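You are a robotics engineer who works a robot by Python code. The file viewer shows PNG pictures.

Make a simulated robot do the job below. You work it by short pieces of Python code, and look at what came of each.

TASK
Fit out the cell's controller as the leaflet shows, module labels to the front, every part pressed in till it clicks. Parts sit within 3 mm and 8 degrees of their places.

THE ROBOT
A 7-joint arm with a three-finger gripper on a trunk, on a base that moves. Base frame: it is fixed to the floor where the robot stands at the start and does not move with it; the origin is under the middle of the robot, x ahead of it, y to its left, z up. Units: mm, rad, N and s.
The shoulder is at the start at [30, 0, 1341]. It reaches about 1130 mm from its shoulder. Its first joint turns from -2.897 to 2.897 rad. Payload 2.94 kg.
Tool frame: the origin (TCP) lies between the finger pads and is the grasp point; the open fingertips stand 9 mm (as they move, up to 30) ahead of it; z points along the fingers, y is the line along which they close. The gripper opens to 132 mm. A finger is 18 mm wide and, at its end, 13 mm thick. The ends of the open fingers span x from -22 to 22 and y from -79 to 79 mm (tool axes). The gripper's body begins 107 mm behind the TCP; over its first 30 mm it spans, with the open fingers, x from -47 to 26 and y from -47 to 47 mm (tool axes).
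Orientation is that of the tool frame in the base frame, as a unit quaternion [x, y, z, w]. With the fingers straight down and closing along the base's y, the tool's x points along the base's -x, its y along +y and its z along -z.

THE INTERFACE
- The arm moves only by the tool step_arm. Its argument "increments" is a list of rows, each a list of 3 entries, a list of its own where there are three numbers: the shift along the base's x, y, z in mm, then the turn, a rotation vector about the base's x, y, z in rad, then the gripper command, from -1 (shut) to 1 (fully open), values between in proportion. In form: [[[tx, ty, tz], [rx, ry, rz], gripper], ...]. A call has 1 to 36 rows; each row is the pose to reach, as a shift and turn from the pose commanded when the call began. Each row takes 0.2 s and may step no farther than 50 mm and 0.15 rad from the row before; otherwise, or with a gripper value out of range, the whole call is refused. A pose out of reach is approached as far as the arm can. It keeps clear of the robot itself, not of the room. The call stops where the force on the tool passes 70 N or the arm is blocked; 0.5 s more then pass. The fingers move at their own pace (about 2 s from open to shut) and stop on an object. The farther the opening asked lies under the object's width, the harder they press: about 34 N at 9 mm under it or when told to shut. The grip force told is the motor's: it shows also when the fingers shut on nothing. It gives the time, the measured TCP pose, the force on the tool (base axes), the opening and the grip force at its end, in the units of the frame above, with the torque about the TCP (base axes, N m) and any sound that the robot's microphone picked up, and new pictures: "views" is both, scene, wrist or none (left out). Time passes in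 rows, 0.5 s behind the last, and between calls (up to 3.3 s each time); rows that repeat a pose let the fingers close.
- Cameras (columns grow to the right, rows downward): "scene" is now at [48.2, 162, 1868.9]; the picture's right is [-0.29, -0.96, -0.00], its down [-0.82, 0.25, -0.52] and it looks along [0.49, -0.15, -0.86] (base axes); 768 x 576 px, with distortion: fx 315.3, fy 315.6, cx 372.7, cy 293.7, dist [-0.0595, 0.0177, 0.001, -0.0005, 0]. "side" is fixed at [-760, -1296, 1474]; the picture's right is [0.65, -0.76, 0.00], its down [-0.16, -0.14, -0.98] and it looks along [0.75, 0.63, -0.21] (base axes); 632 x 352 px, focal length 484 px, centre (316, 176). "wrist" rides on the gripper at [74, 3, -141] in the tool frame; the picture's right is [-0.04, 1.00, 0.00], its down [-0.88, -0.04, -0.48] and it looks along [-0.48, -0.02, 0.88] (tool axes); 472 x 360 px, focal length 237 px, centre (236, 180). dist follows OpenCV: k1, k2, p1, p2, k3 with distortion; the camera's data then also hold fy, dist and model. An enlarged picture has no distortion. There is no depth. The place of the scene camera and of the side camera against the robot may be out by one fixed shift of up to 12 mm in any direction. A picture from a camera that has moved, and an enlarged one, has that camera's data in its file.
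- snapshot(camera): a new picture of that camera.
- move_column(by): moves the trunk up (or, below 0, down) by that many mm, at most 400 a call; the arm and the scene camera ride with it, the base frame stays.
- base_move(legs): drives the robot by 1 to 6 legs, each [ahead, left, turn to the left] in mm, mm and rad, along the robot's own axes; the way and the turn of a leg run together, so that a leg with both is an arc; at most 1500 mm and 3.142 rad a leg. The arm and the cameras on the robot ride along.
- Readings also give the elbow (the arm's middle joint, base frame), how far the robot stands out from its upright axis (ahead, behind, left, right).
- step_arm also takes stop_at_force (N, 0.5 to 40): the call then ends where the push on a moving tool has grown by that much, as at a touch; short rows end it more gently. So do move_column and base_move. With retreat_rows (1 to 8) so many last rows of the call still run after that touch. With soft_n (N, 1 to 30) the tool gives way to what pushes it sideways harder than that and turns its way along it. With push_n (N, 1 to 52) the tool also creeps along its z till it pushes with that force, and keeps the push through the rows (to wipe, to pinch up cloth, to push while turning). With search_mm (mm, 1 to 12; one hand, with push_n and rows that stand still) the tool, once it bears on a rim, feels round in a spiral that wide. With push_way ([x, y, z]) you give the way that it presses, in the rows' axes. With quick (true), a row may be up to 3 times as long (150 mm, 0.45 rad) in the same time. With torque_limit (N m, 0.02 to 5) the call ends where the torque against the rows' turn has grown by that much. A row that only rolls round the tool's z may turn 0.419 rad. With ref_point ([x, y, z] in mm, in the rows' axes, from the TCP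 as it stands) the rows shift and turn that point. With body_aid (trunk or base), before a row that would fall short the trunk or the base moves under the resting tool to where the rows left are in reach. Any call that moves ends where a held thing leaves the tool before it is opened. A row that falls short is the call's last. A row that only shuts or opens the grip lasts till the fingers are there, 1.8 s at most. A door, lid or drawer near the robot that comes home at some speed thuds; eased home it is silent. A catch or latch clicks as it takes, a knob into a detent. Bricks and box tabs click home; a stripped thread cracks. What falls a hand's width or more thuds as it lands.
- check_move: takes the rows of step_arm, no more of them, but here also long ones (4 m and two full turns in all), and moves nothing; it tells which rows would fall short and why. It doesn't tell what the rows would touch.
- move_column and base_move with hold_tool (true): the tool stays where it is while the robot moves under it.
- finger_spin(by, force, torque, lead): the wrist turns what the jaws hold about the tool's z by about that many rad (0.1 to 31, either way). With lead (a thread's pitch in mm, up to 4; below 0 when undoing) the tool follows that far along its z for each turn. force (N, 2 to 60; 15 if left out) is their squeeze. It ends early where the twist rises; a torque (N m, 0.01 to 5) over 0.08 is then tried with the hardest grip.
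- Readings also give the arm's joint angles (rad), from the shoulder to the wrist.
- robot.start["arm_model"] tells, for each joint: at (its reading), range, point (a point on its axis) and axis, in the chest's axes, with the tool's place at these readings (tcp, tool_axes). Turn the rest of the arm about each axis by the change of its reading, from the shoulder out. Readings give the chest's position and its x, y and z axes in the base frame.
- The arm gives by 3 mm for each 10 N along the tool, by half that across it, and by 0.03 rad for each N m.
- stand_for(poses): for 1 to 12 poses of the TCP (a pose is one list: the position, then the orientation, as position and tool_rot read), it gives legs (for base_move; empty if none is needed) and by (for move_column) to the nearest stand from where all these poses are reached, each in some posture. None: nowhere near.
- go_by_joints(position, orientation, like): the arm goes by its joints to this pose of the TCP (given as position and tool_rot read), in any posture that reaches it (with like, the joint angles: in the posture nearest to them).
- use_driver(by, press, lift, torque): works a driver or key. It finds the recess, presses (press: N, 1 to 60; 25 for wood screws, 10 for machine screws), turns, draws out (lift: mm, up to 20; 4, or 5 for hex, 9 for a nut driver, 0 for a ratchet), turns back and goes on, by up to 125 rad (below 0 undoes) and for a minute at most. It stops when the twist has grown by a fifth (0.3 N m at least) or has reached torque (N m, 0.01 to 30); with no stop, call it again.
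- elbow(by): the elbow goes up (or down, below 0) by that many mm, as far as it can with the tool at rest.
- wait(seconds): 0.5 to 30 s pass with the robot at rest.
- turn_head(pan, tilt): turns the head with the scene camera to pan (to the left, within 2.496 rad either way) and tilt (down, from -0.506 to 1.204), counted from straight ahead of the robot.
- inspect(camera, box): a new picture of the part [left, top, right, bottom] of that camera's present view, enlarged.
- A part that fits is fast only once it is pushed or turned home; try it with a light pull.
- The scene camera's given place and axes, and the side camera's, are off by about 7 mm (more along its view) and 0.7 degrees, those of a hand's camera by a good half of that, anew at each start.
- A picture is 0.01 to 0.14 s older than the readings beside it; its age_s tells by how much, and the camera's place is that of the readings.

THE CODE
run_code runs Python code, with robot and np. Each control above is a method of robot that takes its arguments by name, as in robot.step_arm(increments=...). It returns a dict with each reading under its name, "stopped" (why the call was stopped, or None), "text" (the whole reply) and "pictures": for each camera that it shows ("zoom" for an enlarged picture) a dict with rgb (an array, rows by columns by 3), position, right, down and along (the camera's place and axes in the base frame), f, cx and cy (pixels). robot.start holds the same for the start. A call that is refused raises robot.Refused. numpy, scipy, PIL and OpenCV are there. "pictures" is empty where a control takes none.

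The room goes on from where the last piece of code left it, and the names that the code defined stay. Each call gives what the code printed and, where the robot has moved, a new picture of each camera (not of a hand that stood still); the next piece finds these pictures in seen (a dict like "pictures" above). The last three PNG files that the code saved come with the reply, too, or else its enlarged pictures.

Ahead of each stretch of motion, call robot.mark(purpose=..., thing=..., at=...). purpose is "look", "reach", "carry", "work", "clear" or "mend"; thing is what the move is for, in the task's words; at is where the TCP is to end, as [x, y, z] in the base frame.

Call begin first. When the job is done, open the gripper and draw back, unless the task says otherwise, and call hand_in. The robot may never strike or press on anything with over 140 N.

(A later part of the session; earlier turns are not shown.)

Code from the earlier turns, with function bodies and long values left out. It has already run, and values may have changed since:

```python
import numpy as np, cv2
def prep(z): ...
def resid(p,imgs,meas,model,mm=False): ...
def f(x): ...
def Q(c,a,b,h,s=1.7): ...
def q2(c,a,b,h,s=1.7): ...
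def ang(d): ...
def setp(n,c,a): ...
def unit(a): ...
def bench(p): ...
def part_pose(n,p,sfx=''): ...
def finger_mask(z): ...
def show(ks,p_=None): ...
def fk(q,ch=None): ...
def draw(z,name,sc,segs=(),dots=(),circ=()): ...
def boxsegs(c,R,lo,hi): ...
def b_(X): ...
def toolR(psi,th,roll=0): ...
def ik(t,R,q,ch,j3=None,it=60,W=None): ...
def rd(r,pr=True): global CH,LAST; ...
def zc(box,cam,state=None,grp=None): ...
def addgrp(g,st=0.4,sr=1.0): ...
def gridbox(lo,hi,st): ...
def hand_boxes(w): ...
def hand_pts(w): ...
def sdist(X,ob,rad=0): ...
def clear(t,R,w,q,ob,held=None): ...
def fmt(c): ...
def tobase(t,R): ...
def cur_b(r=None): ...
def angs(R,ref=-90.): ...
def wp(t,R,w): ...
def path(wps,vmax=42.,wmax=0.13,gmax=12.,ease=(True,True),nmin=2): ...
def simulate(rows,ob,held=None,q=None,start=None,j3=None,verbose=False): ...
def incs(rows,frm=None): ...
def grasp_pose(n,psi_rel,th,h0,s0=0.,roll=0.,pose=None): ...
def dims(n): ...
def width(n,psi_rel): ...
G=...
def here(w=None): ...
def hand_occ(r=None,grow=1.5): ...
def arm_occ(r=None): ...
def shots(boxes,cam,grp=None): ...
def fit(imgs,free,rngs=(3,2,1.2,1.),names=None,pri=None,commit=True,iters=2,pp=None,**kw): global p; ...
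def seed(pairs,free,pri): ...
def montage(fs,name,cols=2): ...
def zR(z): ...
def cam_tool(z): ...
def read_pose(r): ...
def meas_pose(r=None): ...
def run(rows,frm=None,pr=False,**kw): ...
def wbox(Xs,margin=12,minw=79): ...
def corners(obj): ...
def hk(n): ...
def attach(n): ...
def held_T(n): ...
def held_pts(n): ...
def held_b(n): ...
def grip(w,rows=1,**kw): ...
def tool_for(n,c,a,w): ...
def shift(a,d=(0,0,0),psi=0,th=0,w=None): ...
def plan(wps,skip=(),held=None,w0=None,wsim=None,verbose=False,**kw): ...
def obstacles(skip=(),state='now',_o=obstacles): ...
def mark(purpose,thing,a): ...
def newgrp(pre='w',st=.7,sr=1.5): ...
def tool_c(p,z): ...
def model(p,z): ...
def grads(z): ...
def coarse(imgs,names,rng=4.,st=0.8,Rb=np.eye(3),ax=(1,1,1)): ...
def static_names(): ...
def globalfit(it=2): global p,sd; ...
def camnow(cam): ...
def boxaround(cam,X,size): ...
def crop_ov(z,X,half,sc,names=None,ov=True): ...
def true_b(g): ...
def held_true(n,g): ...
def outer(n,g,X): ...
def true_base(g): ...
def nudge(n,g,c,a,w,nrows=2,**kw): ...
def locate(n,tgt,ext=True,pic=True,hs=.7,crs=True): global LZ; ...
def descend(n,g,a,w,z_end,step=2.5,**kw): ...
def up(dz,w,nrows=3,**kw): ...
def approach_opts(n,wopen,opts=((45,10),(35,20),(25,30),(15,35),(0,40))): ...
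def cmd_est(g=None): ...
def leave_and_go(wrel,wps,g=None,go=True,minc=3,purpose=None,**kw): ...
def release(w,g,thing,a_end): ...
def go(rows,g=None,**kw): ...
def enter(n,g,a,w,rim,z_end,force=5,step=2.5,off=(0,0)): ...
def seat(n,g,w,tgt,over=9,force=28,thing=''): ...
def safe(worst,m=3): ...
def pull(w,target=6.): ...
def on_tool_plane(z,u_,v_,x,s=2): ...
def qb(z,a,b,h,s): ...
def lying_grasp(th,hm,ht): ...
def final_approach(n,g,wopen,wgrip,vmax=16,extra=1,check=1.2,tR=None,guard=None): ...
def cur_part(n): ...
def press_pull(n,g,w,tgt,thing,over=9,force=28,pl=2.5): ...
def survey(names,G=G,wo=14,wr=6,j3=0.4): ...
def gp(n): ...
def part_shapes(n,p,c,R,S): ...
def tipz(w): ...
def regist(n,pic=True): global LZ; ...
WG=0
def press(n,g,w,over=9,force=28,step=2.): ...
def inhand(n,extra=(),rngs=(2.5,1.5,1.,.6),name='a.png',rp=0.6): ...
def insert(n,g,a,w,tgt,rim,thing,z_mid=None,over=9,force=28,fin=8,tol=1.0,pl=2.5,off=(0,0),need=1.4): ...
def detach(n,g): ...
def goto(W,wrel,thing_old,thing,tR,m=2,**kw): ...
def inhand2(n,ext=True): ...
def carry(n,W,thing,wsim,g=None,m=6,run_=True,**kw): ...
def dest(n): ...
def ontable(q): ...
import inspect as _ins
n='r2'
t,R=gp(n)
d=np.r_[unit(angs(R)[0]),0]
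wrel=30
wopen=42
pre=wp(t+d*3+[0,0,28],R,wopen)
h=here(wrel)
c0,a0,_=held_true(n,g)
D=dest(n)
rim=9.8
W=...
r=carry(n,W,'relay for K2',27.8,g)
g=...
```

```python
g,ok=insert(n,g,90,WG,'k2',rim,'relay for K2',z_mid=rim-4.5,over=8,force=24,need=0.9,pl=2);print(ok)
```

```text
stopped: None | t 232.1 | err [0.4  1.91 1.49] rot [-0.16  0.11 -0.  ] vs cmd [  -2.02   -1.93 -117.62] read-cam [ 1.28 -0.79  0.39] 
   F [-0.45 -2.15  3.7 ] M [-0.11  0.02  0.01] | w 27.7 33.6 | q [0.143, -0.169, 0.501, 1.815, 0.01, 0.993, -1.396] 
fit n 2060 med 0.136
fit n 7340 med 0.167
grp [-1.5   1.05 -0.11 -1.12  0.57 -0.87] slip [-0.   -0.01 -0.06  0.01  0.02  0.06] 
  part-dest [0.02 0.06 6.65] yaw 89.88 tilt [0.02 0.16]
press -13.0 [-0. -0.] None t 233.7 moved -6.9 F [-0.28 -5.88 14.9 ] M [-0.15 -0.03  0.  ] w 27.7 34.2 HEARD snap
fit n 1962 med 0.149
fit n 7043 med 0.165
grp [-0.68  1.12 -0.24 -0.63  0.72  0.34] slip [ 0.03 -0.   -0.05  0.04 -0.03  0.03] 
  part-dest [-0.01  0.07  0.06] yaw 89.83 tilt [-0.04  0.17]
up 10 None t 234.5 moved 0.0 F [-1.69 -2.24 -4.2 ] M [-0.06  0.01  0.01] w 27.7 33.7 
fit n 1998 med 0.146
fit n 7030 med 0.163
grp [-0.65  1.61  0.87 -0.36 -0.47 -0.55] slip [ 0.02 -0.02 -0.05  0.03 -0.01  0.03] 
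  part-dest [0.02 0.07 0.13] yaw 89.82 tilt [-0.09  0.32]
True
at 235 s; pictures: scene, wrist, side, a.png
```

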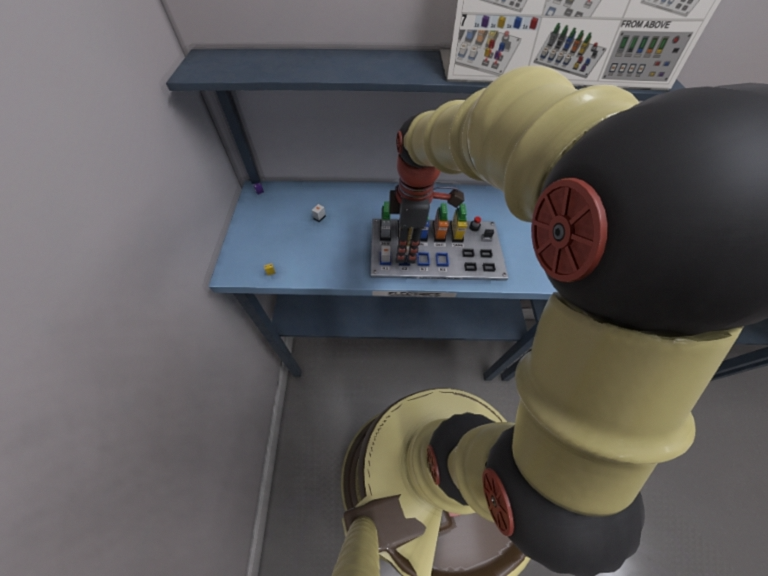

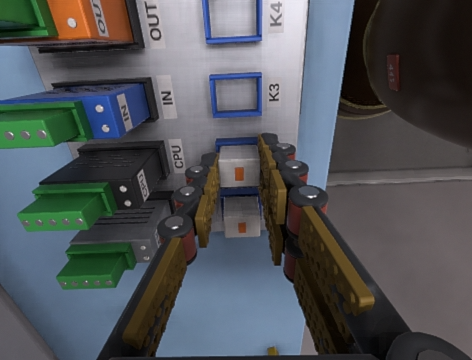

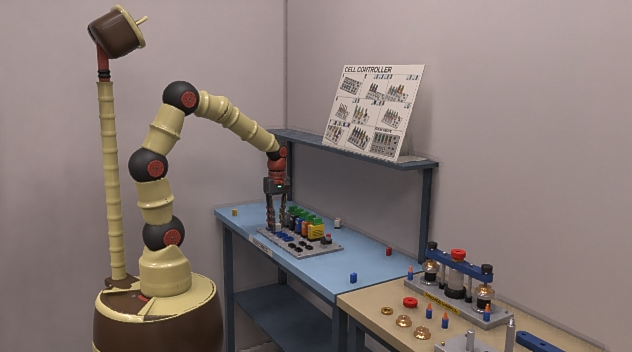

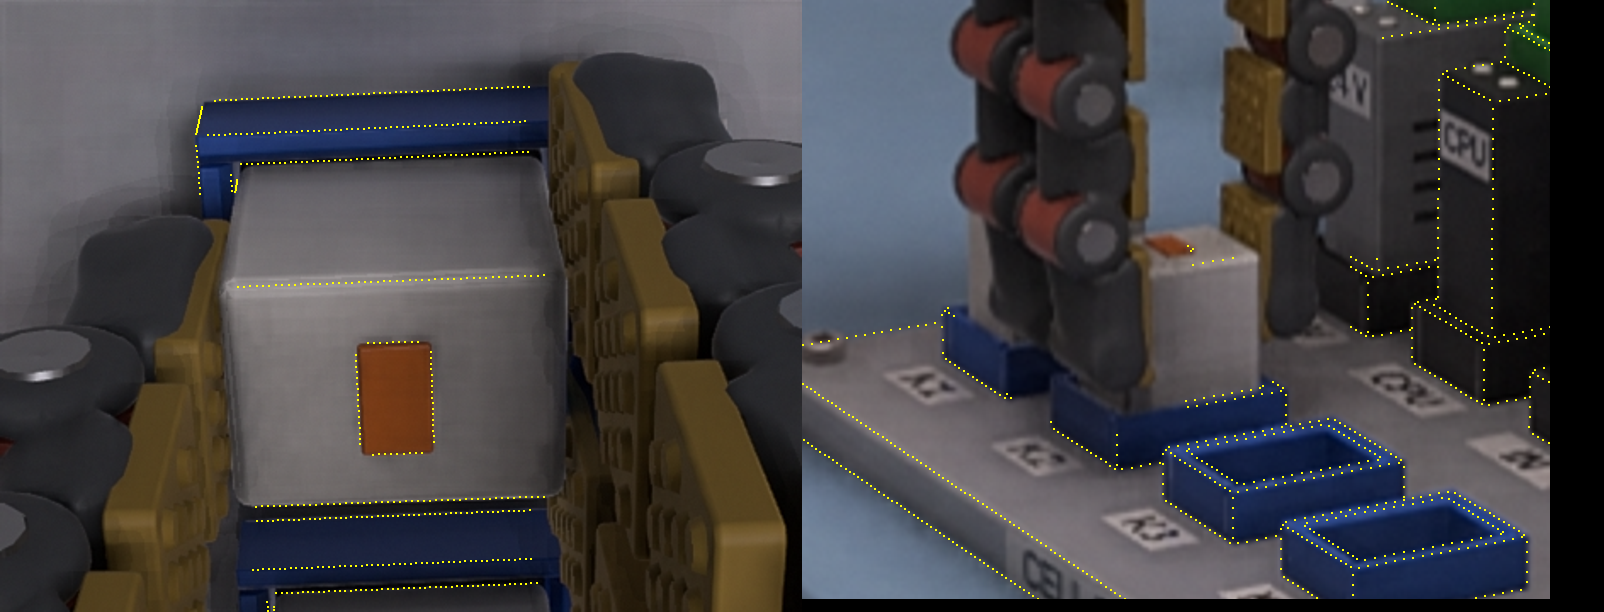

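```python
detach(n,g)
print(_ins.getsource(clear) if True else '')
for o in [(0,12,18,-2,-90),(0,13,18,-2,-90),(0,14,19,-2,-90),(90,20,19,-2,-90),(90,24,20,-3,-90)]:
    survey(['r3'],{**G,'r3':o})
print()
for o in [(0,32,24,-5,-90),(0,33,24,-5,-90),(0,34,25,-5,-90),(0,33,23,-2,-90),(0,33,22,0,-90),(0,30,23,-5,-90,4),(0,30,23,-5,-90,-4),(-90,40,24,-4,90),(-90,44,25,-4,90)]:
    survey(['r4'],{**G,'r4':o})
```

```text
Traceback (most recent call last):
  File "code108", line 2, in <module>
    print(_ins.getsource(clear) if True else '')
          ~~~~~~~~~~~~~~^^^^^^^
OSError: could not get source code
at 235 s; pictures: none, as the robot has not moved
```

```python
for o in [(0,12,18,-2,-90),(0,13,18,-2,-90),(0,14,19,-2,-90),(90,20,19,-2,-90),(90,24,20,-3,-90)]:
    survey(['r3'],{**G,'r3':o})
print()
for o in [(0,32,24,-5,-90),(0,33,24,-5,-90),(0,34,25,-5,-90),(0,33,23,-2,-90),(0,33,22,0,-90),(0,30,23,-5,-90,4),(0,30,23,-5,-90,-4),(-90,40,24,-4,90),(-90,44,25,-4,90)]:
    survey(['r4'],{**G,'r4':o})
```

```text
r3 (0, 12, 18, -2, -90) pick -123 [-0.24  0.3   0.4   1.34 -0.22  1.02  1.25]  tip 13.1 tip:13(table) fing:34(table) wrist:16(shelf) arm:41(shelf)
r3 (0, 12, 18, -2, -90) put  -90 [ 0.24 -0.24  0.4   2.05 -0.02  0.71  0.1 ]  tip 4.1 tip:4(k3) fing:6(r2)
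r3 (0, 13, 18, -2, -90) pick -123 [-0.25  0.3   0.4   1.35 -0.24  1.01  1.27]  tip 12.7 tip:13(table) fing:34(table) wrist:20(shelf) arm:45(shelf)
r3 (0, 13, 18, -2, -90) put  -90 [ 0.23 -0.25  0.4   2.07 -0.02  0.69  0.1 ]  tip 3.7 tip:4(k3) fing:6(r2)
r3 (0, 14, 19, -2, -90) pick -123 [-0.26  0.3   0.4   1.36 -0.26  1.    1.29]  tip 13.3 tip:13(table) fing:34(table) wrist:25(shelf) arm:50(shelf)
r3 (0, 14, 19, -2, -90) put  -90 [ 0.23 -0.26  0.4   2.08 -0.03  0.68  0.1 ]  tip 4.2 tip:4(k3) fing:7(r2)
r3 (90, 20, 19, -2, -90) pick -33 [-0.07  0.19  0.4   1.55  0.3   0.73 -0.79]  tip 11.5 tip:11(table) fing:32(table) cam:58(g1) wrist:25(shelf) arm:48(shelf)
r3 (90, 20, 19, -2, -90) put  0 [ 0.47 -0.08  0.4   1.91  0.41  1.02 -1.96]  tip 3.2 tip:3(k3) fing:22(k4)
r3 (90, 24, 20, -3, -90) pick -33 [-0.06  0.17  0.4   1.61  0.4   0.66 -0.89]  tip 11.1 tip:11(table) fing:31(table) cam:47(g1) wrist:37(shelf) arm:58(shelf)
r3 (90, 24, 20, -3, -90) put  0 [ 0.51 -0.07  0.4   1.91  0.48  1.05 -2.04]  tip 2.4 tip:2(k3) fing:21(k4)

r4 (0, 32, 24, -5, -90) pick -53 [ 0.4   0.22  0.4   1.56  0.66  0.62 -1.21]  tip 12.0 tip:12(table) fing:17(wall) body:47(wall) cam:14(g5) wrist:11(shelf) arm:14(shelf)
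r4 (0, 32, 24, -5, -90) put  -90 [ 0.37 -0.41  0.4   2.31  0.11  0.28 -0.15]  tip 2.4 tip:2(k4) fing:6(r3)
r4 (0, 33, 24, -5, -90) pick -53 [ 0.41  0.22  0.4   1.58  0.7   0.61 -1.25]  tip 11.7 tip:12(table) fing:18(wall) body:49(wall) cam:11(g5) wrist:15(shelf) arm:18(shelf)
r4 (0, 33, 24, -5, -90) put  -90 [ 0.37 -0.41  0.4   2.33  0.13  0.25 -0.17]  tip 2.1 tip:2(k4) fing:6(r3)
r4 (0, 34, 25, -5, -90) pick -53 [ 0.41  0.22  0.4   1.59  0.73  0.61 -1.29]  tip 12.4 tip:12(table) fing:18(wall) body:50(g3) cam:9(g5) wrist:18(shelf) arm:22(shelf)
r4 (0, 34, 25, -5, -90) put  -90 [ 0.37 -0.42  0.4   2.34  0.14  0.23 -0.18]  tip 2.8 tip:3(k4) fing:7(r3)
r4 (0, 33, 23, -2, -90) pick -53 [ 0.41  0.22  0.4   1.58  0.7   0.61 -1.26]  tip 10.7 tip:11(table) fing:20(wall) body:49(g3) cam:9(g5) wrist:17(shelf) arm:21(shelf)
r4 (0, 33, 23, -2, -90) put  -90 [ 0.37 -0.42  0.4   2.34  0.13  0.25 -0.17]  tip 1.1 tip:1(k4) fing:7(r3)
r4 (0, 33, 22, 0, -90) pick -53 [ 0.41  0.22  0.4   1.59  0.71  0.61 -1.26]  tip 9.7 tip:10(table) fing:22(wall) body:47(g3) cam:8(g5) wrist:18(shelf) arm:23(shelf)
r4 (0, 33, 22, 0, -90) put  -90 [ 0.37 -0.42  0.4   2.34  0.13  0.25 -0.17]  tip 1.0 tip:1(k4) fing:7(r3)
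r4 (0, 30, 23, -5, -90, 4) pick -53 [ 0.36  0.21  0.4   1.58  0.53  0.56 -1.07]  tip 9.8 tip:10(table) fing:19(wall) body:51(wall) cam:20(g4) wrist:10(shelf) arm:17(shelf)
r4 (0, 30, 23, -5, -90, 4) put  -90 [ 0.37 -0.39  0.4   2.29  0.09  0.32 -0.13]  tip 2.1 tip:2(k4) fing:6(r3)
r4 (0, 30, 23, -5, -90, -4) pick -53 [ 0.42  0.26  0.4   1.49  0.63  0.74 -1.18]  tip 11.5 tip:12(wall) fing:15(wall) body:37(wall) cam:20(g5) wrist:5(shelf) arm:-2(shelf)
r4 (0, 30, 23, -5, -90, -4) put  -90 [ 0.37 -0.39  0.4   2.29  0.09  0.32 -0.13]  tip 2.1 tip:2(k4) fing:6(r3)
r4 (-90, 40, 24, -4, 90) pick -143 [-0.    0.33  0.4   1.46 -0.87  0.91  1.79]  tip 1.4 tip:1(wall) fing:5(wall) body:41(wall) cam:48(grey_h) wrist:33(shelf) arm:26(shelf)
r4 (-90, 40, 24, -4, 90) put  0 [ 0.75  0.06  0.4   1.85  0.66  1.25 -2.36]  tip -0.0 tip:-0(k4) fing:21(k4)
r4 (-90, 44, 25, -4, 90) pick -143 [-0.03  0.33  0.4   1.48 -0.97  0.93  1.89]  tip 2.0 tip:2(wall) fing:6(wall) body:40(g1) cam:46(grey_h) wrist:48(shelf) arm:41(shelf)
r4 (-90, 44, 25, -4, 90) put  0 [ 0.78  0.09  0.4   1.84  0.71  1.3  -2.41]  tip -0.2 tip:-0(k4) fing:20(k4)
at 235 s; pictures: none, as the robot has not moved
```

```python
n='r3';G[n]=(90,20,19,-2,-90)
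t,R=gp(n);d=np.r_[unit(angs(R)[0]),0];wrel=37;wopen=42
pre=wp(t+d*10+[0,0,24],R,wopen)
h=here(wrel);print(h,pre)
W=[shift(h,[0,0,33]),np.array([-140,-42,104,-6,3,0,38]),np.array([-225,-5,98,-20,12,0,40]),np.array([-272,66,84,-31,19,0,wopen]),pre]
r=goto(W,wrel,'relay in K2','relay for K3',(t,R))
g=regist(n)
```

```text
[-83.01 -43.76  58.14  -0.42   0.27  -0.38  37.  ] [-292.72   89.96   72.13  -33.44   20.      0.     42.  ]
10 rows tip:4(r2@0) fing:7(r2@0) wrist:24(shelf@9) arm:54(shelf@9) | q end [-0.06  0.11  0.47  1.5   0.28  0.78 -0.78] max dq 0.12 minJ6 0.78
mid tip:13(r3@6) fing:31(grey@1) wrist:28(shelf@6) arm:59(shelf@6)
grip None 236.2 w 36.8 0.1 F [ 0.35 -0.1   0.8 ] M [-0.02 -0.02 -0.04] 
stopped: None | t 238.7 | err [-2.49  0.52  6.05] rot [ 0.45 -0.22  0.01] vs cmd [  -3.41   -2.32 -129.6 ] read-cam [1.95 1.1  0.33] 
   F [-0.76 -0.25 -0.3 ] M [ 0.01 -0.02 -0.01] | w 41.2 0.1 | q [-0.075, 0.101, 0.464, 1.51, 0.267, 0.782, -0.759] 
fit n 149 med 0.07
fit n 681 med 0.104
grp [ 0.93 -0.05 -0.35  0.31 -0.23 -0.53] part moved [0.09 0.35 0.2 ]
at 239 s; pictures: scene, wrist, side, a.png
```

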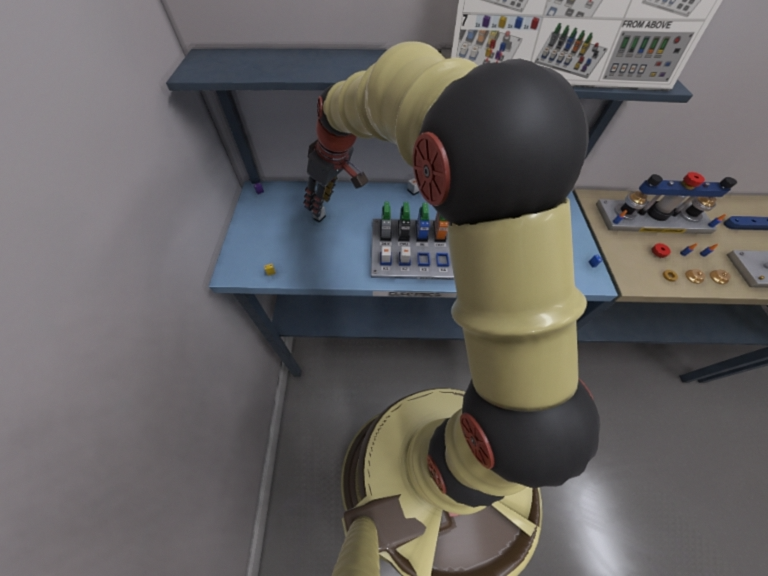

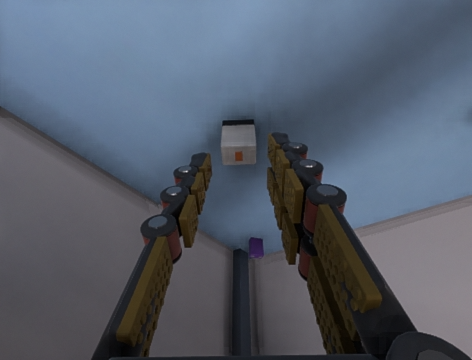

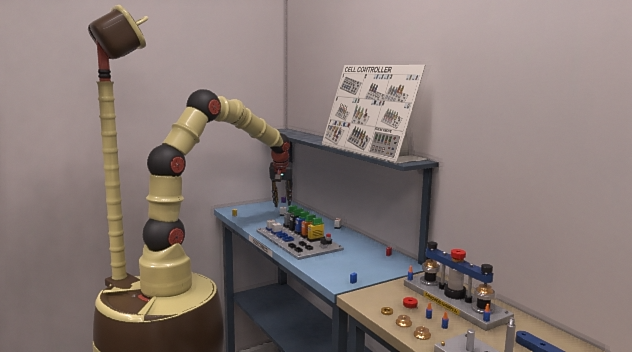

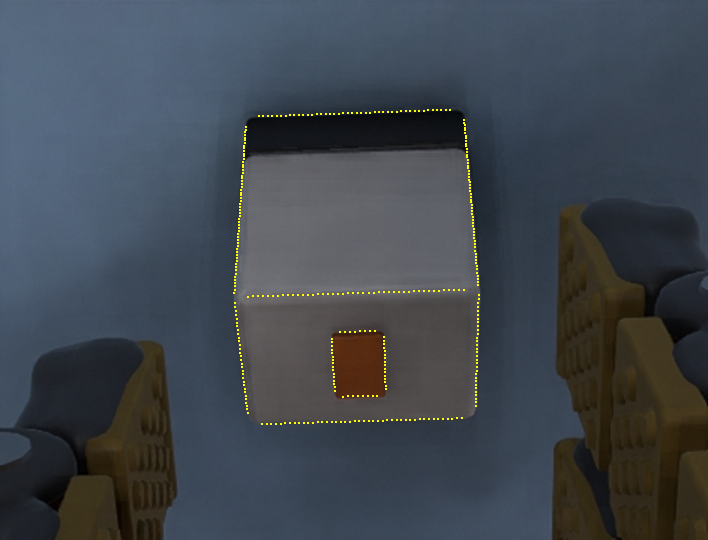

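```python
final_approach(n,g,wopen,WG,vmax=12)
g=inhand2(n);print(held_true(n,g), angs(true_b(g)[1]), true_b(g)[0]-gp(n)[0] if False else true_b(g)[0]-t)
```

```text
final 5 tip:7(r3@1) fing:7(r3@4) cam:57(g1@4) wrist:22(shelf@2) arm:48(shelf@4)
stopped: None | t 241.3 | err [ 2.44  0.01 -0.72] rot [-0.24 -0.02 -0.33] vs cmd [  -1.22   -1.34 -130.63] read-cam [ 0.25  0.39 -1.01] 
   F [-0.76  0.38  0.  ] M [-0.03  0.01  0.  ] | w 28.0 34.2 | q [-0.075, 0.134, 0.49, 1.506, 0.293, 0.738, -0.785] {'mean force': [-0.18, -0.09, 0.43]}
fit n 100 med 0.045
in hand [ 6.68 -0.21 47.2   0.13  0.06 -0.05] change [-0.08 -0.21  0.08  0.13  0.06 -0.05] sd [0.33 0.17 0.69 0.42 0.49 0.45] 
   bench (array([-306.6 ,  101.3 ,    0.75]), np.float64(-123.23377861432607), array([-0.12, -0.08]))
fit n 130 med 0.134
fit n 498 med 0.091
grp [-0.4   1.74 -0.66  0.9  -0.38  0.5 ] in hand [ 6.54 -0.17 47.46] was [ 6.68 -0.21 47.2 ] moved on bench [-0.37 -0.14  0.13]
(array([-308.52,  100.42,   -0.  ]), np.float64(-123.10401515422268), array([0., 0.])) (np.float64(-33.61130108825975), np.float64(19.903420573825844), np.float64(-0.22700145833192614)) [ 0.89 -0.57 -1.28]
at 241 s; pictures: scene, wrist, side, a.png
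```

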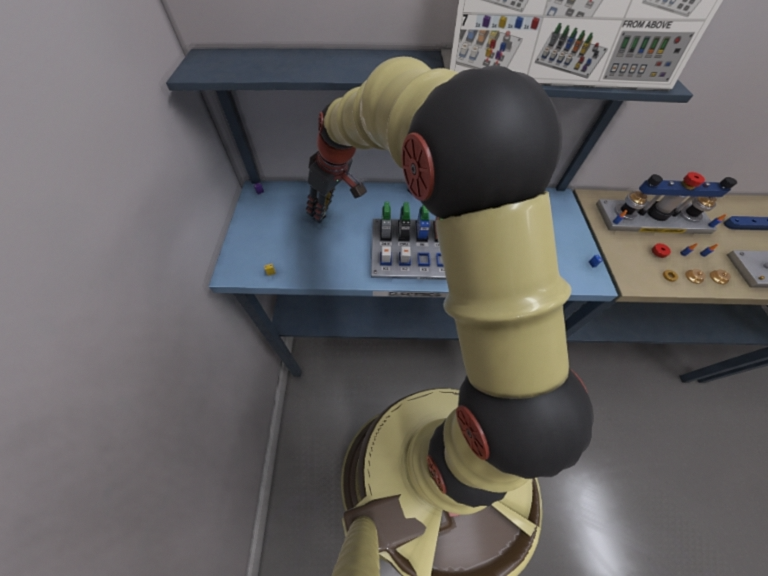

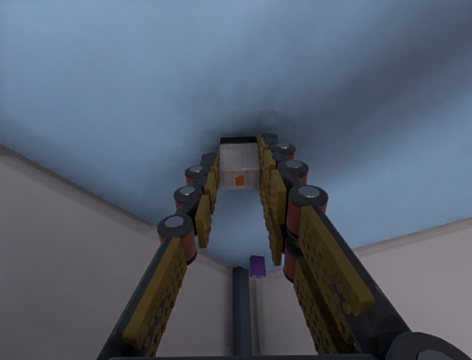

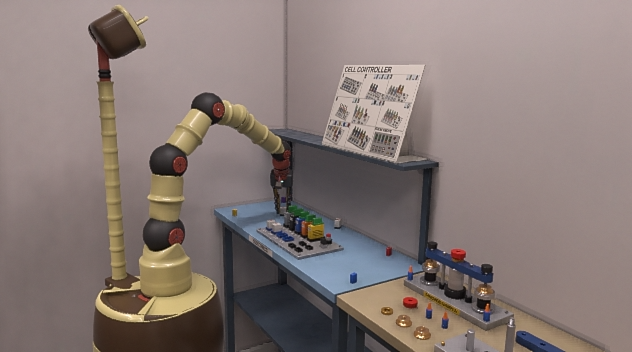

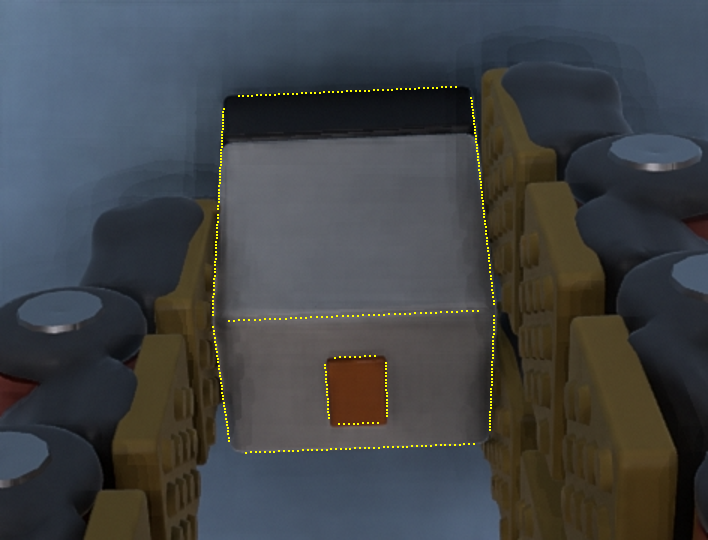

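```python
c0,a0,_=held_true(n,g);D=dest(n);rim=9.8
a=tool_for(n,D,-90,27.8);print(fmt(clear(a[:3],toolR(*a[3:6]),27.8,np.array(LAST['joint angles']),obstacles())))
W=[tool_for(n,c0+[7,-12,22],a0+1,WG),tool_for(n,[-250,20,56],-112,WG),tool_for(n,[-165,-40,68],-98,WG),tool_for(n,[-56,-46,66],-91,WG),tool_for(n,D+[1,0,rim+27],-90,WG),tool_for(n,D+[0,0,rim+5.5],-90,WG)]
r=carry(n,W,'relay for K3',27.8,g)
if not r['stopped']: g=locate(n,'k3',hs=.4)
```

```text
tip:2(k3) fing:21(k4)
12 rows tip:15(table@0) fing:29(blue@11) cam:59(g1@0) wrist:24(shelf@0) arm:48(shelf@0) held:5(table@0) | q end [ 0.49 -0.19  0.56  1.79  0.4   1.08 -1.94] max dq 0.16 minJ6 0.76
mid tip:30(r2@6) fing:38(blue@7) wrist:56(shelf@0) held:15(r2@7)
stopped: None | t 244.6 | err [ 0.44 -0.66  0.72] rot [-0.02 -0.07  0.1 ] vs cmd [  -2.45   -2.96 -130.47] read-cam [ 0.13  0.74 -1.26] 
   F [-0.09  0.29 -1.3 ] M [-0.03 -0.01  0.03] | w 28.0 34.1 | q [0.469, -0.199, 0.557, 1.801, 0.393, 1.073, -1.922] 
fit n 1731 med 0.148
fit n 7658 med 0.159
grp [-0.07  1.22 -0.49  2.09  1.36  0.04] slip [ 0.   -0.02  0.09  0.05  0.08 -0.03] 
  part-dest [-0.92 -1.42 15.63] yaw -89.88 tilt [-0.06  0.07]
at 245 s; pictures: scene, wrist, side, a.png
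```

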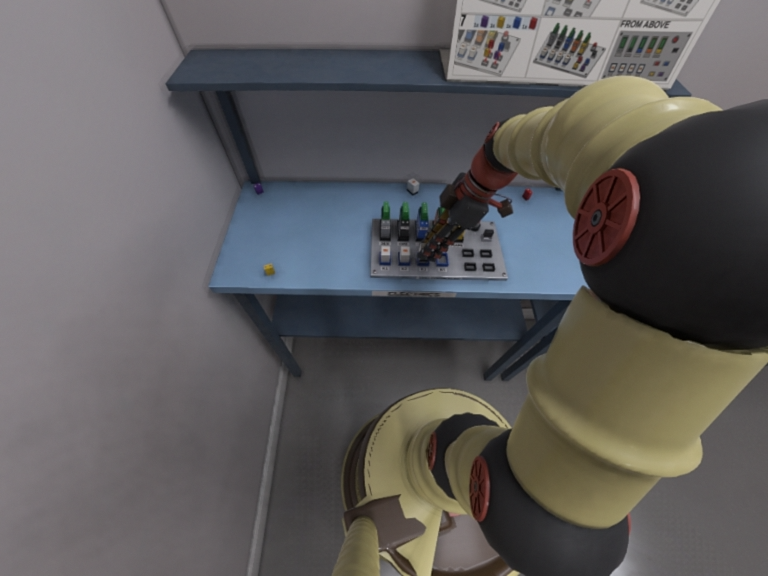

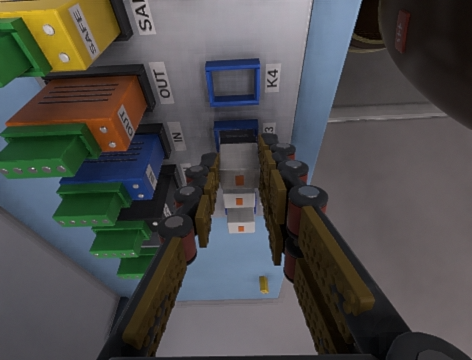

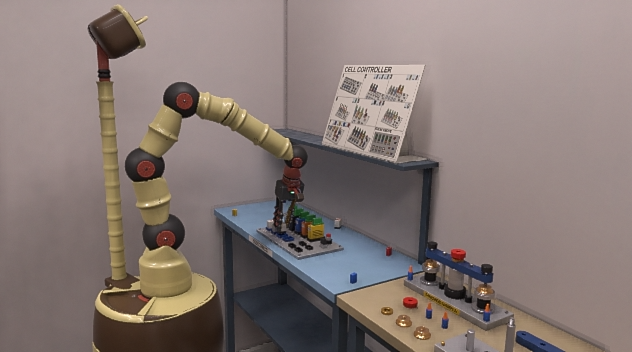

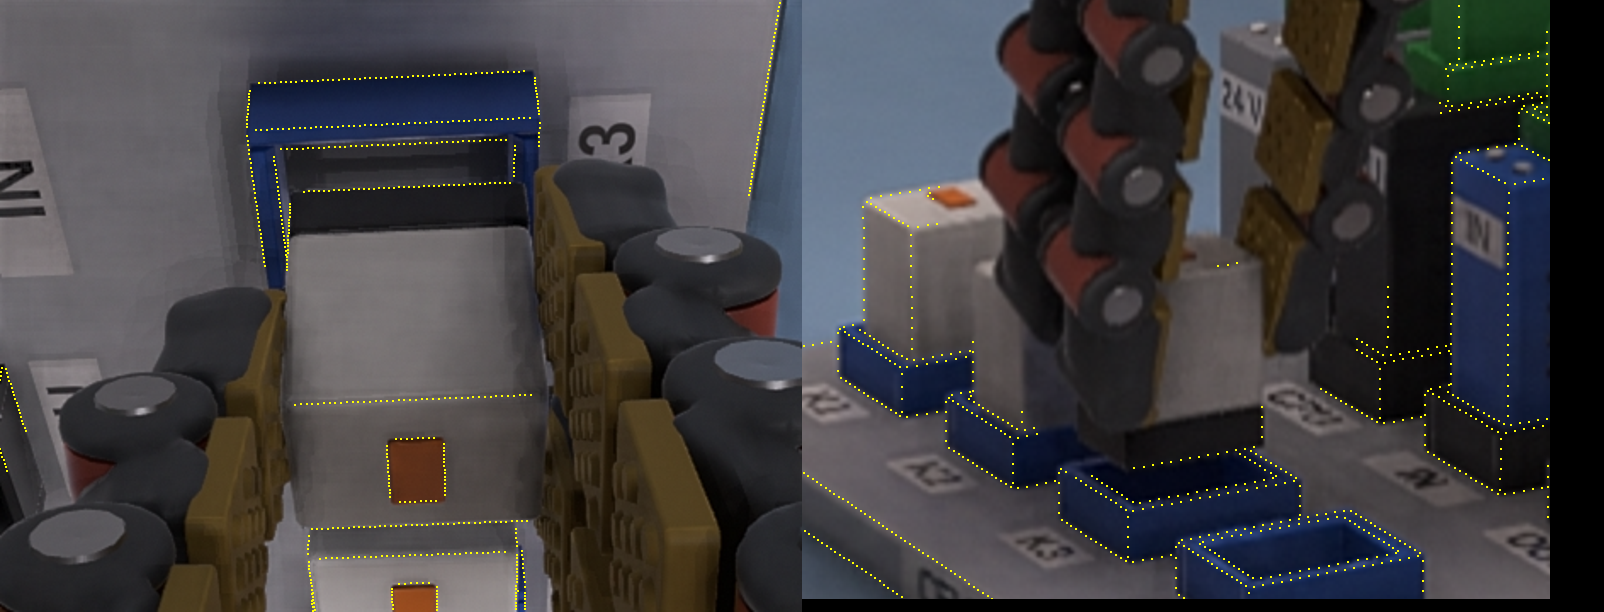

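```python
g,ok=insert(n,g,-90,WG,'k3',rim,'relay for K3',z_mid=rim-4.5,over=8,force=24,need=0.9,pl=2);print(ok)
```

```text
stopped: None | t 246.0 | err [0.96 0.18 0.68] rot [0.11 0.31 0.1 ] vs cmd [  -2.79   -3.44 -130.1 ] read-cam [0.31 1.62 0.  ] 
   F [-0.84 -3.54  5.7 ] M [-0.14  0.15  0.01] | w 28.0 34.5 | q [0.476, -0.19, 0.567, 1.801, 0.403, 1.056, -1.943] 
fit n 1354 med 0.146
fit n 7027 med 0.164
grp [ 0.16  0.53  0.9  -0.11 -0.07  2.32] slip [-0.05  0.01  0.03  0.01  0.02  0.01] 
  part-dest [ 0.11 -0.05  6.91] yaw -89.78 tilt [ 0.28 -0.12]
press -12.4 [-0.  0.] None t 247.7 moved -5.4 F [-3.07 -7.32 19.6 ] M [-0.28  0.25  0.04] w 28.0 34.5 HEARD snap
fit n 1161 med 0.135
fit n 6658 med 0.155
grp [-1.52 -0.02  0.07  1.37  1.58  1.84] slip [-0.01 -0.01  0.04  0.01  0.02  0.01] 
  part-dest [ 0.04 -0.02  0.25] yaw -89.72 tilt [ 0.35 -0.  ]
up 10 None t 248.5 moved 0.0 F [-2.04 -2.77 -1.3 ] M [-0.16  0.06  0.06] w 28.0 34.2 
fit n 1170 med 0.137
fit n 6664 med 0.161
grp [-0.91  0.97 -0.13  2.07  2.18  0.13] slip [-0.02 -0.01  0.04  0.01 -0.    0.01] 
  part-dest [ 0.02 -0.04  0.24] yaw -89.76 tilt [0.11 0.18]
True
at 249 s; pictures: scene, wrist, side, a.png
```

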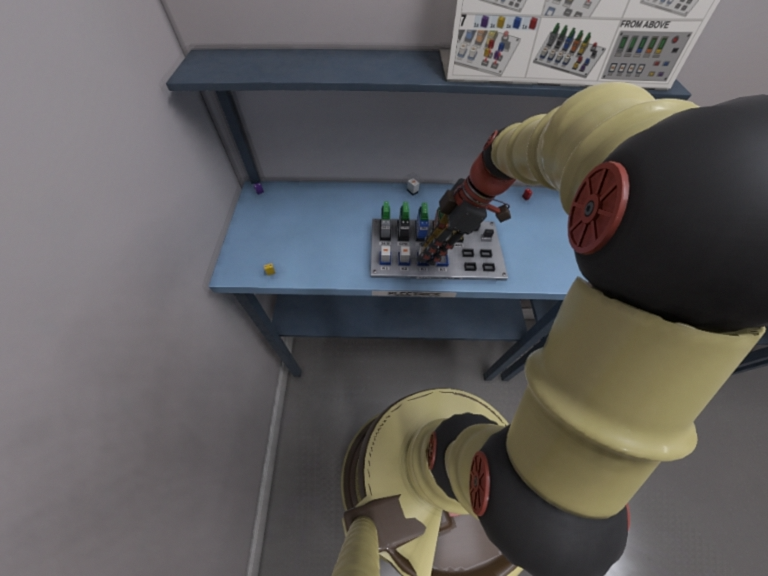

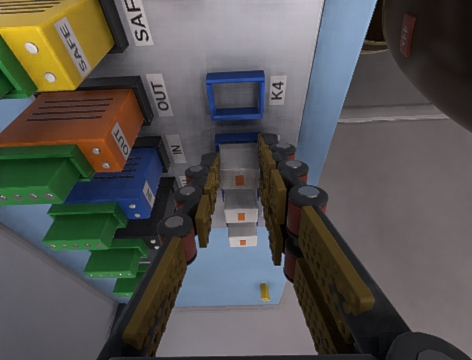

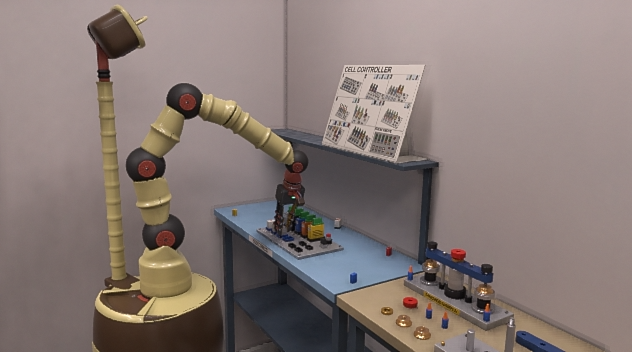

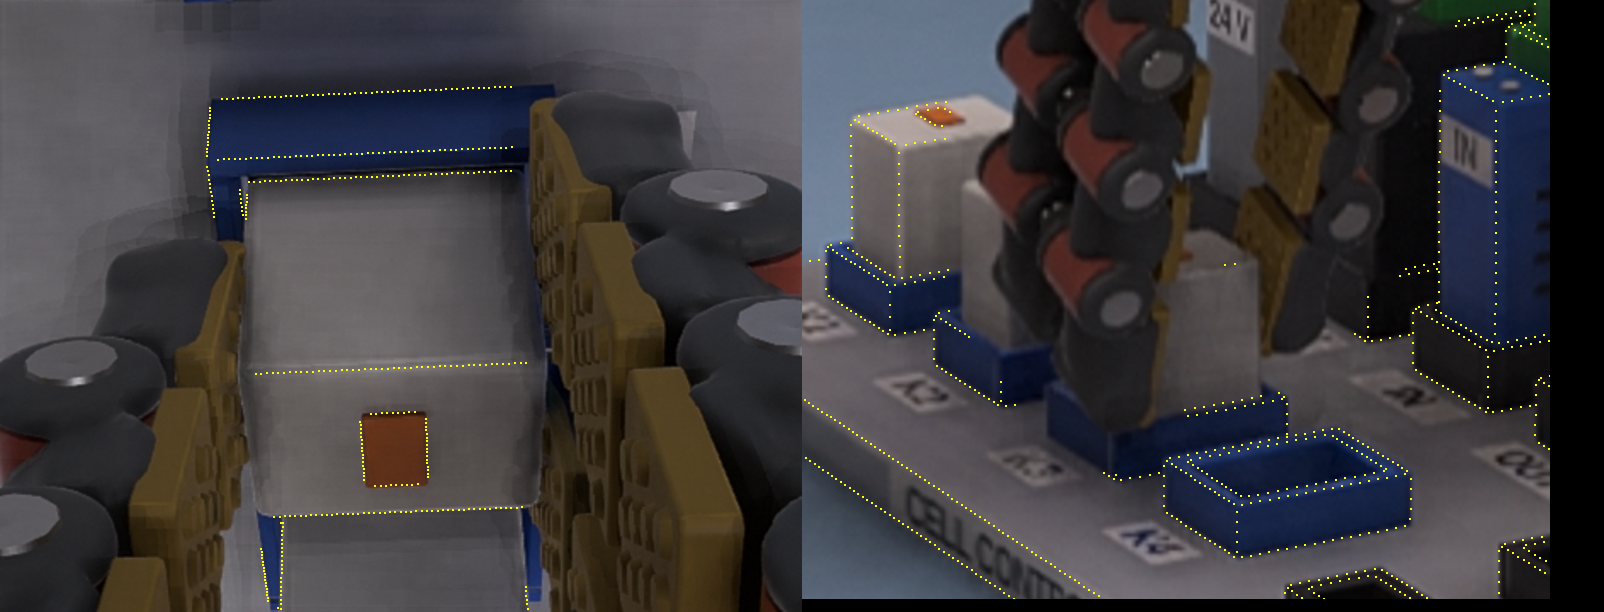

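```python
detach(n,g);n='r4'
for o in [(0,32,24,-5,-90,2),(0,32.5,24,-5,-90,1.5),(0,32,24,-4.5,-90,3),(0,33,24.5,-5,-90,2)]:
    survey(['r4'],{**G,'r4':o})
G[n]=(0,32.5,24.3,-5,-90,2)
t,R=gp(n);d=np.r_[unit(angs(R)[0]),0];wrel=37;wopen=35
h=here(wrel);print(h,wp(t,R,wopen))
for a_,b_ in[(16,22),(20,20),(25,20),(22,16)]:
    pre=wp(t+d*a_+[0,0,b_],R,wopen)
    W=[shift(h,[8,0,30]),np.array([-14,-28,128,-18,25,0,36]),np.array([-14,45,148,-40,32,1,35]),np.array([-20,125,122,-52,34,2,35]),pre]
    print(a_,b_,pre);rows,worst=plan(W,w0=wrel)
    print('  mid',fmt(simulate(rows[2:],obstacles())[0]))
    rows,worst=plan(W+[wp(t,R,wopen)],w0=wrel)
```

```text
r4 (0, 32, 24, -5, -90, 2) pick -53 [ 0.39  0.21  0.4   1.59  0.64  0.58 -1.19]  tip 11.1 tip:11(table) fing:18(wall) body:51(g3) cam:14(g5) wrist:14(shelf) arm:19(shelf)
r4 (0, 32, 24, -5, -90, 2) put  -90 [ 0.37 -0.41  0.4   2.32  0.12  0.27 -0.16]  tip 2.4 tip:2(k4) fing:6(r3)
r4 (0, 32.5, 24, -5, -90, 1.5) pick -53 [ 0.4   0.21  0.4   1.59  0.66  0.58 -1.21]  tip 11.2 tip:11(table) fing:18(wall) body:50(g3) cam:12(g5) wrist:15(shelf) arm:20(shelf)
r4 (0, 32.5, 24, -5, -90, 1.5) put  -90 [ 0.37 -0.41  0.4   2.32  0.12  0.26 -0.16]  tip 2.3 tip:2(k4) fing:6(r3)
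r4 (0, 32, 24, -4.5, -90, 3) pick -53 [ 0.38  0.2   0.4   1.6   0.63  0.55 -1.17]  tip 10.7 tip:11(table) fing:19(wall) body:49(g3) cam:14(g5) wrist:15(shelf) arm:22(shelf)
r4 (0, 32, 24, -4.5, -90, 3) put  -90 [ 0.37 -0.41  0.4   2.32  0.12  0.27 -0.16]  tip 2.4 tip:2(k4) fing:6(r3)
r4 (0, 33, 24.5, -5, -90, 2) pick -53 [ 0.4   0.21  0.4   1.6   0.68  0.57 -1.23]  tip 11.3 tip:11(table) fing:19(wall) body:49(g3) cam:11(g5) wrist:17(shelf) arm:23(shelf)
r4 (0, 33, 24.5, -5, -90, 2) put  -90 [ 0.37 -0.41  0.4   2.33  0.13  0.25 -0.17]  tip 2.6 tip:3(k4) fing:6(r3)
[-26.72 -43.34  59.21  -0.28  20.05  -0.33  37.  ] [-44.12 202.1   50.19 -52.91  32.5    2.    35.  ]
16 22 [-34.47 189.34  72.19 -52.91  32.5    2.    35.  ]
14 rows tip:3(r3@0) fing:7(r3@0) body:38(shelf@10) cam:33(g5@13) wrist:5(shelf@13) arm:26(shelf@13) | q end [ 0.41  0.1   0.52  1.53  0.62  0.63 -1.17] max dq 0.11 minJ6 0.63
  mid tip:5(g3@7) fing:17(g3@7) body:38(shelf@8) cam:33(g5@11) wrist:5(shelf@11) arm:26(shelf@11)
14 rows tip:3(r3@0) fing:7(r4@13) body:38(shelf@9) cam:12(g5@13) wrist:6(shelf@11) arm:22(shelf@13) | q end [ 0.39  0.14  0.53  1.5   0.64  0.59 -1.18] max dq 0.11 minJ6 0.59
20 20 [-32.06 186.15  70.19 -52.91  32.5    2.    35.  ]
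14 rows tip:3(r3@0) fing:7(r3@0) body:38(shelf@10) cam:31(g5@13) wrist:9(shelf@13) arm:30(shelf@13) | q end [ 0.42  0.09  0.53  1.54  0.63  0.62 -1.18] max dq 0.11 minJ6 0.62
  mid tip:6(g3@7) fing:17(g3@7) body:38(shelf@8) cam:31(g5@11) wrist:9(shelf@11) arm:30(shelf@11)
14 rows tip:3(r3@0) fing:7(r4@13) body:38(shelf@9) cam:12(g5@13) wrist:10(shelf@12) arm:22(shelf@13) | q end [ 0.39  0.14  0.53  1.5   0.64  0.59 -1.18] max dq 0.11 minJ6 0.59
25 20 [-29.04 182.16  70.19 -52.91  32.5    2.    35.  ]
13 rows tip:3(r3@0) fing:7(r3@0) body:39(shelf@9) cam:31(g5@12) wrist:12(shelf@12) arm:34(shelf@12) | q end [ 0.42  0.08  0.53  1.55  0.63  0.62 -1.19] max dq 0.12 minJ6 0.62
  mid tip:5(g3@6) fing:16(g3@7) body:39(shelf@7) cam:31(g5@10) wrist:12(shelf@10) arm:34(shelf@10)
14 rows tip:3(r3@0) fing:7(r4@13) body:38(shelf@9) cam:12(g5@13) wrist:12(shelf@12) arm:22(shelf@13) | q end [ 0.39  0.14  0.53  1.5   0.64  0.59 -1.18] max dq 0.11 minJ6 0.59
22 16 [-30.85 184.55  66.19 -52.91  32.5    2.    35.  ]
14 rows tip:3(r3@0) fing:7(r3@0) body:38(shelf@10) cam:27(g5@13) wrist:13(shelf@13) arm:32(shelf@13) | q end [ 0.42  0.09  0.53  1.54  0.63  0.62 -1.2 ] max dq 0.1 minJ6 0.62
  mid tip:6(g3@7) fing:17(g3@7) body:38(shelf@8) cam:27(g5@11) wrist:13(shelf@11) arm:32(shelf@11)
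14 rows tip:3(r3@0) fing:7(r4@13) body:38(shelf@9) cam:12(g5@13) wrist:12(shelf@12) arm:22(shelf@13) | q end [ 0.39  0.14  0.53  1.5   0.64  0.59 -1.18] max dq 0.11 minJ6 0.59
at 249 s; pictures: none, as the robot has not moved
```

```python
pre=shift(wp(t+d*25+[0,0,19],R,wopen),th=3)
W=[shift(h,[8,0,30]),np.array([-14,-30,130,-18,25,0,36]),np.array([-12,40,160,-40,32,1,35]),np.array([-14,125,136,-52,37,2,35]),np.array([-23,165,96,-53,37,2,35]),pre]
rows,worst=plan(W,w0=wrel,verbose=True)
print('  mid',fmt(simulate(rows[2:],obstacles())[0]))
print(fmt(simulate(np.linspace(pre,wp(t,R,wopen),8),obstacles(),q=np.array([.42,.08,.53,1.58,.7,.6,-1.25]))[0]))
print(robot.check_move(increments=incs(rows,cmd_est(None)))['text'])
```

```text
0 [-24.26 -43.34  67.81  -0.28  20.05  -0.33  37.  ] [ 0.49 -0.18  0.56  1.79  0.4   1.07 -1.95] tip:3(r3) fing:11(r3)
1 [-18.35 -43.31  91.75  -0.34  20.06  -0.33  37.  ] [ 0.5  -0.19  0.54  1.77  0.39  1.12 -1.93] tip:14(r3) fing:27(orange)
2 [-15.62 -39.65 112.72  -6.41  21.72  -0.23  36.64] [ 0.52 -0.21  0.52  1.77  0.42  1.14 -1.86] tip:28(blue) fing:37(orange)
3 [-14.61 -34.76 122.76 -13.09  23.59  -0.11  36.26] [ 0.54 -0.23  0.51  1.78  0.46  1.12 -1.78] tip:31(orange) fing:38(g4)
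4 [-13.76 -27.55 133.05 -19.74  25.52   0.05  35.91] [ 0.56 -0.25  0.51  1.79  0.51  1.09 -1.71] tip:30(g3) fing:39(g4)
5 [-12.94 -12.5  144.81 -26.32  27.49   0.29  35.53] [ 0.57 -0.25  0.5   1.79  0.55  1.06 -1.62] tip:26(g4) fing:41(g4)
6 [-12.31   9.49 154.8  -32.85  29.54   0.59  35.19] [ 0.56 -0.24  0.49  1.77  0.58  1.01 -1.53] tip:30(g4) fing:48(g4)
7 [-12.    36.68 159.93 -39.29  31.74   0.96  35.  ] [ 0.55 -0.23  0.49  1.75  0.62  0.94 -1.44] tip:32(g3) fing:52(g4)
8 [-12.31  69.79 155.54 -45.51  34.3    1.44  35.  ] [ 0.53 -0.2   0.51  1.73  0.67  0.84 -1.37] tip:23(g3) fing:41(g3) body:57(shelf)
9 [-13.26 107.29 143.77 -50.66  36.56   1.91  35.  ] [ 0.51 -0.15  0.52  1.7   0.71  0.73 -1.33] tip:24(g3) fing:29(g3) body:39(shelf)
10 [-16.23 140.93 124.23 -52.55  37.     2.    35.  ] [ 0.48 -0.07  0.54  1.64  0.73  0.67 -1.31] tip:45(g3) fing:40(g3) body:37(shelf) wrist:45(shelf)
11 [-22.98 164.95  96.07 -53.    37.     2.    35.  ] [ 0.46 -0.01  0.56  1.6   0.76  0.62 -1.33] tip:42(r4) fing:45(g3) cam:46(g5) wrist:35(shelf)
12 [-27.42 178.14  76.38 -52.96  36.03   2.    35.  ] [ 0.44  0.04  0.56  1.57  0.75  0.6  -1.31] tip:19(r4) fing:40(r4) body:54(g3) cam:28(g5) wrist:26(shelf) arm:48(shelf)
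13 [-29.04 182.16  69.19 -52.91  35.5    2.    35.  ] [ 0.44  0.06  0.56  1.56  0.74  0.6  -1.3 ] tip:12(r4) fing:32(r4) body:49(g3) cam:22(g5) wrist:25(shelf) arm:44(shelf)
14 rows tip:3(r3@0) fing:7(r3@0) body:33(shelf@10) cam:22(g5@13) wrist:25(shelf@13) arm:44(shelf@13) | q end [ 0.44  0.06  0.56  1.56  0.74  0.6  -1.3 ] max dq 0.11 minJ6 0.6
  mid tip:12(r4@11) fing:29(g3@7) body:33(shelf@8) cam:22(g5@11) wrist:25(shelf@11) arm:44(shelf@11)
tip:7(r4@7) fing:7(r4@7) body:47(g3@3) cam:12(g5@7) wrist:15(shelf@7) arm:22(shelf@7)
every row is in reach
at 249 s; pictures: scene, wrist, side
```

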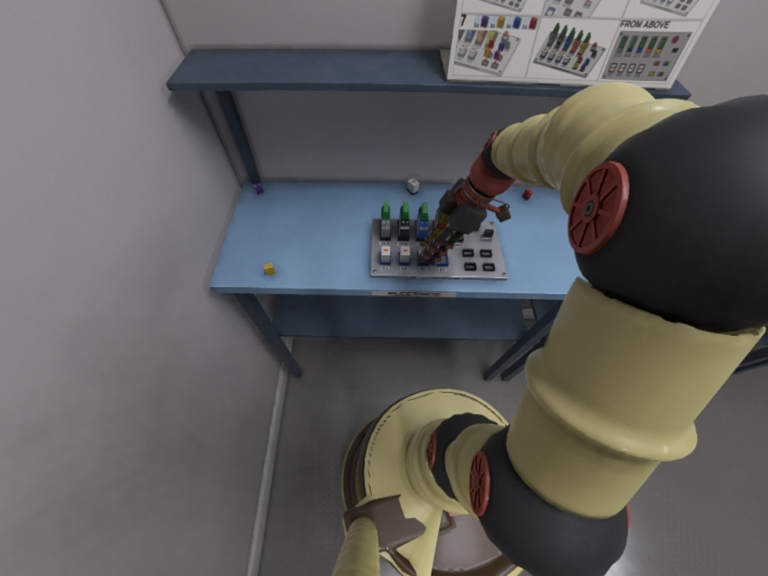

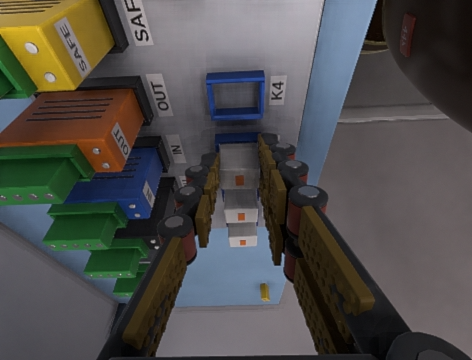

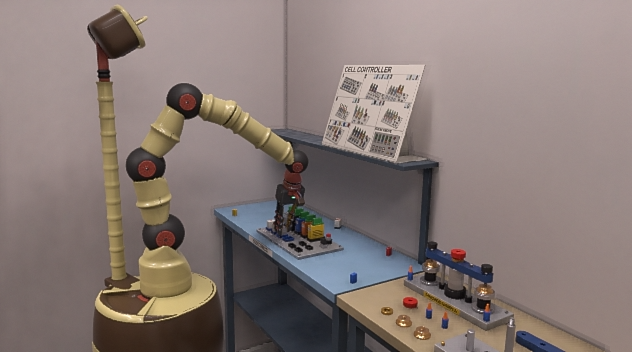

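```python
r=goto(W,wrel,'relay in K3','relay for K4',(t,R),vmax=38)
if not r['stopped']: g=regist(n);print(true_b(g)[0],angs(true_b(g)[1]),pre)
```

```text
14 rows tip:3(r3@0) fing:7(r3@0) body:34(shelf@10) cam:22(g5@13) wrist:25(shelf@13) arm:44(shelf@13) | q end [ 0.44  0.06  0.56  1.56  0.74  0.6  -1.3 ] max dq 0.11 minJ6 0.6
mid tip:17(g3@7) fing:29(g3@7) body:34(shelf@8) cam:27(g5@10) wrist:26(shelf@10) arm:48(shelf@10)
grip None 249.3 w 37.1 0.0 F [ 0.19 -0.57 -0.4 ] M [ 0.03 -0.    0.04] 
stopped: None | t 252.7 | err [ 2.31 -2.46  0.74] rot [-0.2   0.21 -0.07] vs cmd [  -0.45   -3.35 -145.59] read-cam [-0.74  0.58 -0.42] 
   F [-0.19 -0.06 -0.5 ] M [-0.03 -0.01 -0.01] | w 36.1 0.1 | q [0.435, 0.035, 0.569, 1.571, 0.738, 0.599, -1.297] 
fit n 143 med 0.1
fit n 724 med 0.126
grp [1.22 1.44 0.45 0.54 0.43 0.77] part moved [-0.26  0.16  0.14]
[-28.59 180.3   70.35] (np.float64(-53.169753217424585), np.float64(35.45609975545128), np.float64(1.5970371622263633)) [-29.04 182.16  69.19 -52.91  35.5    2.    35.  ]
at 253 s; pictures: scene, wrist, side, a.png
```

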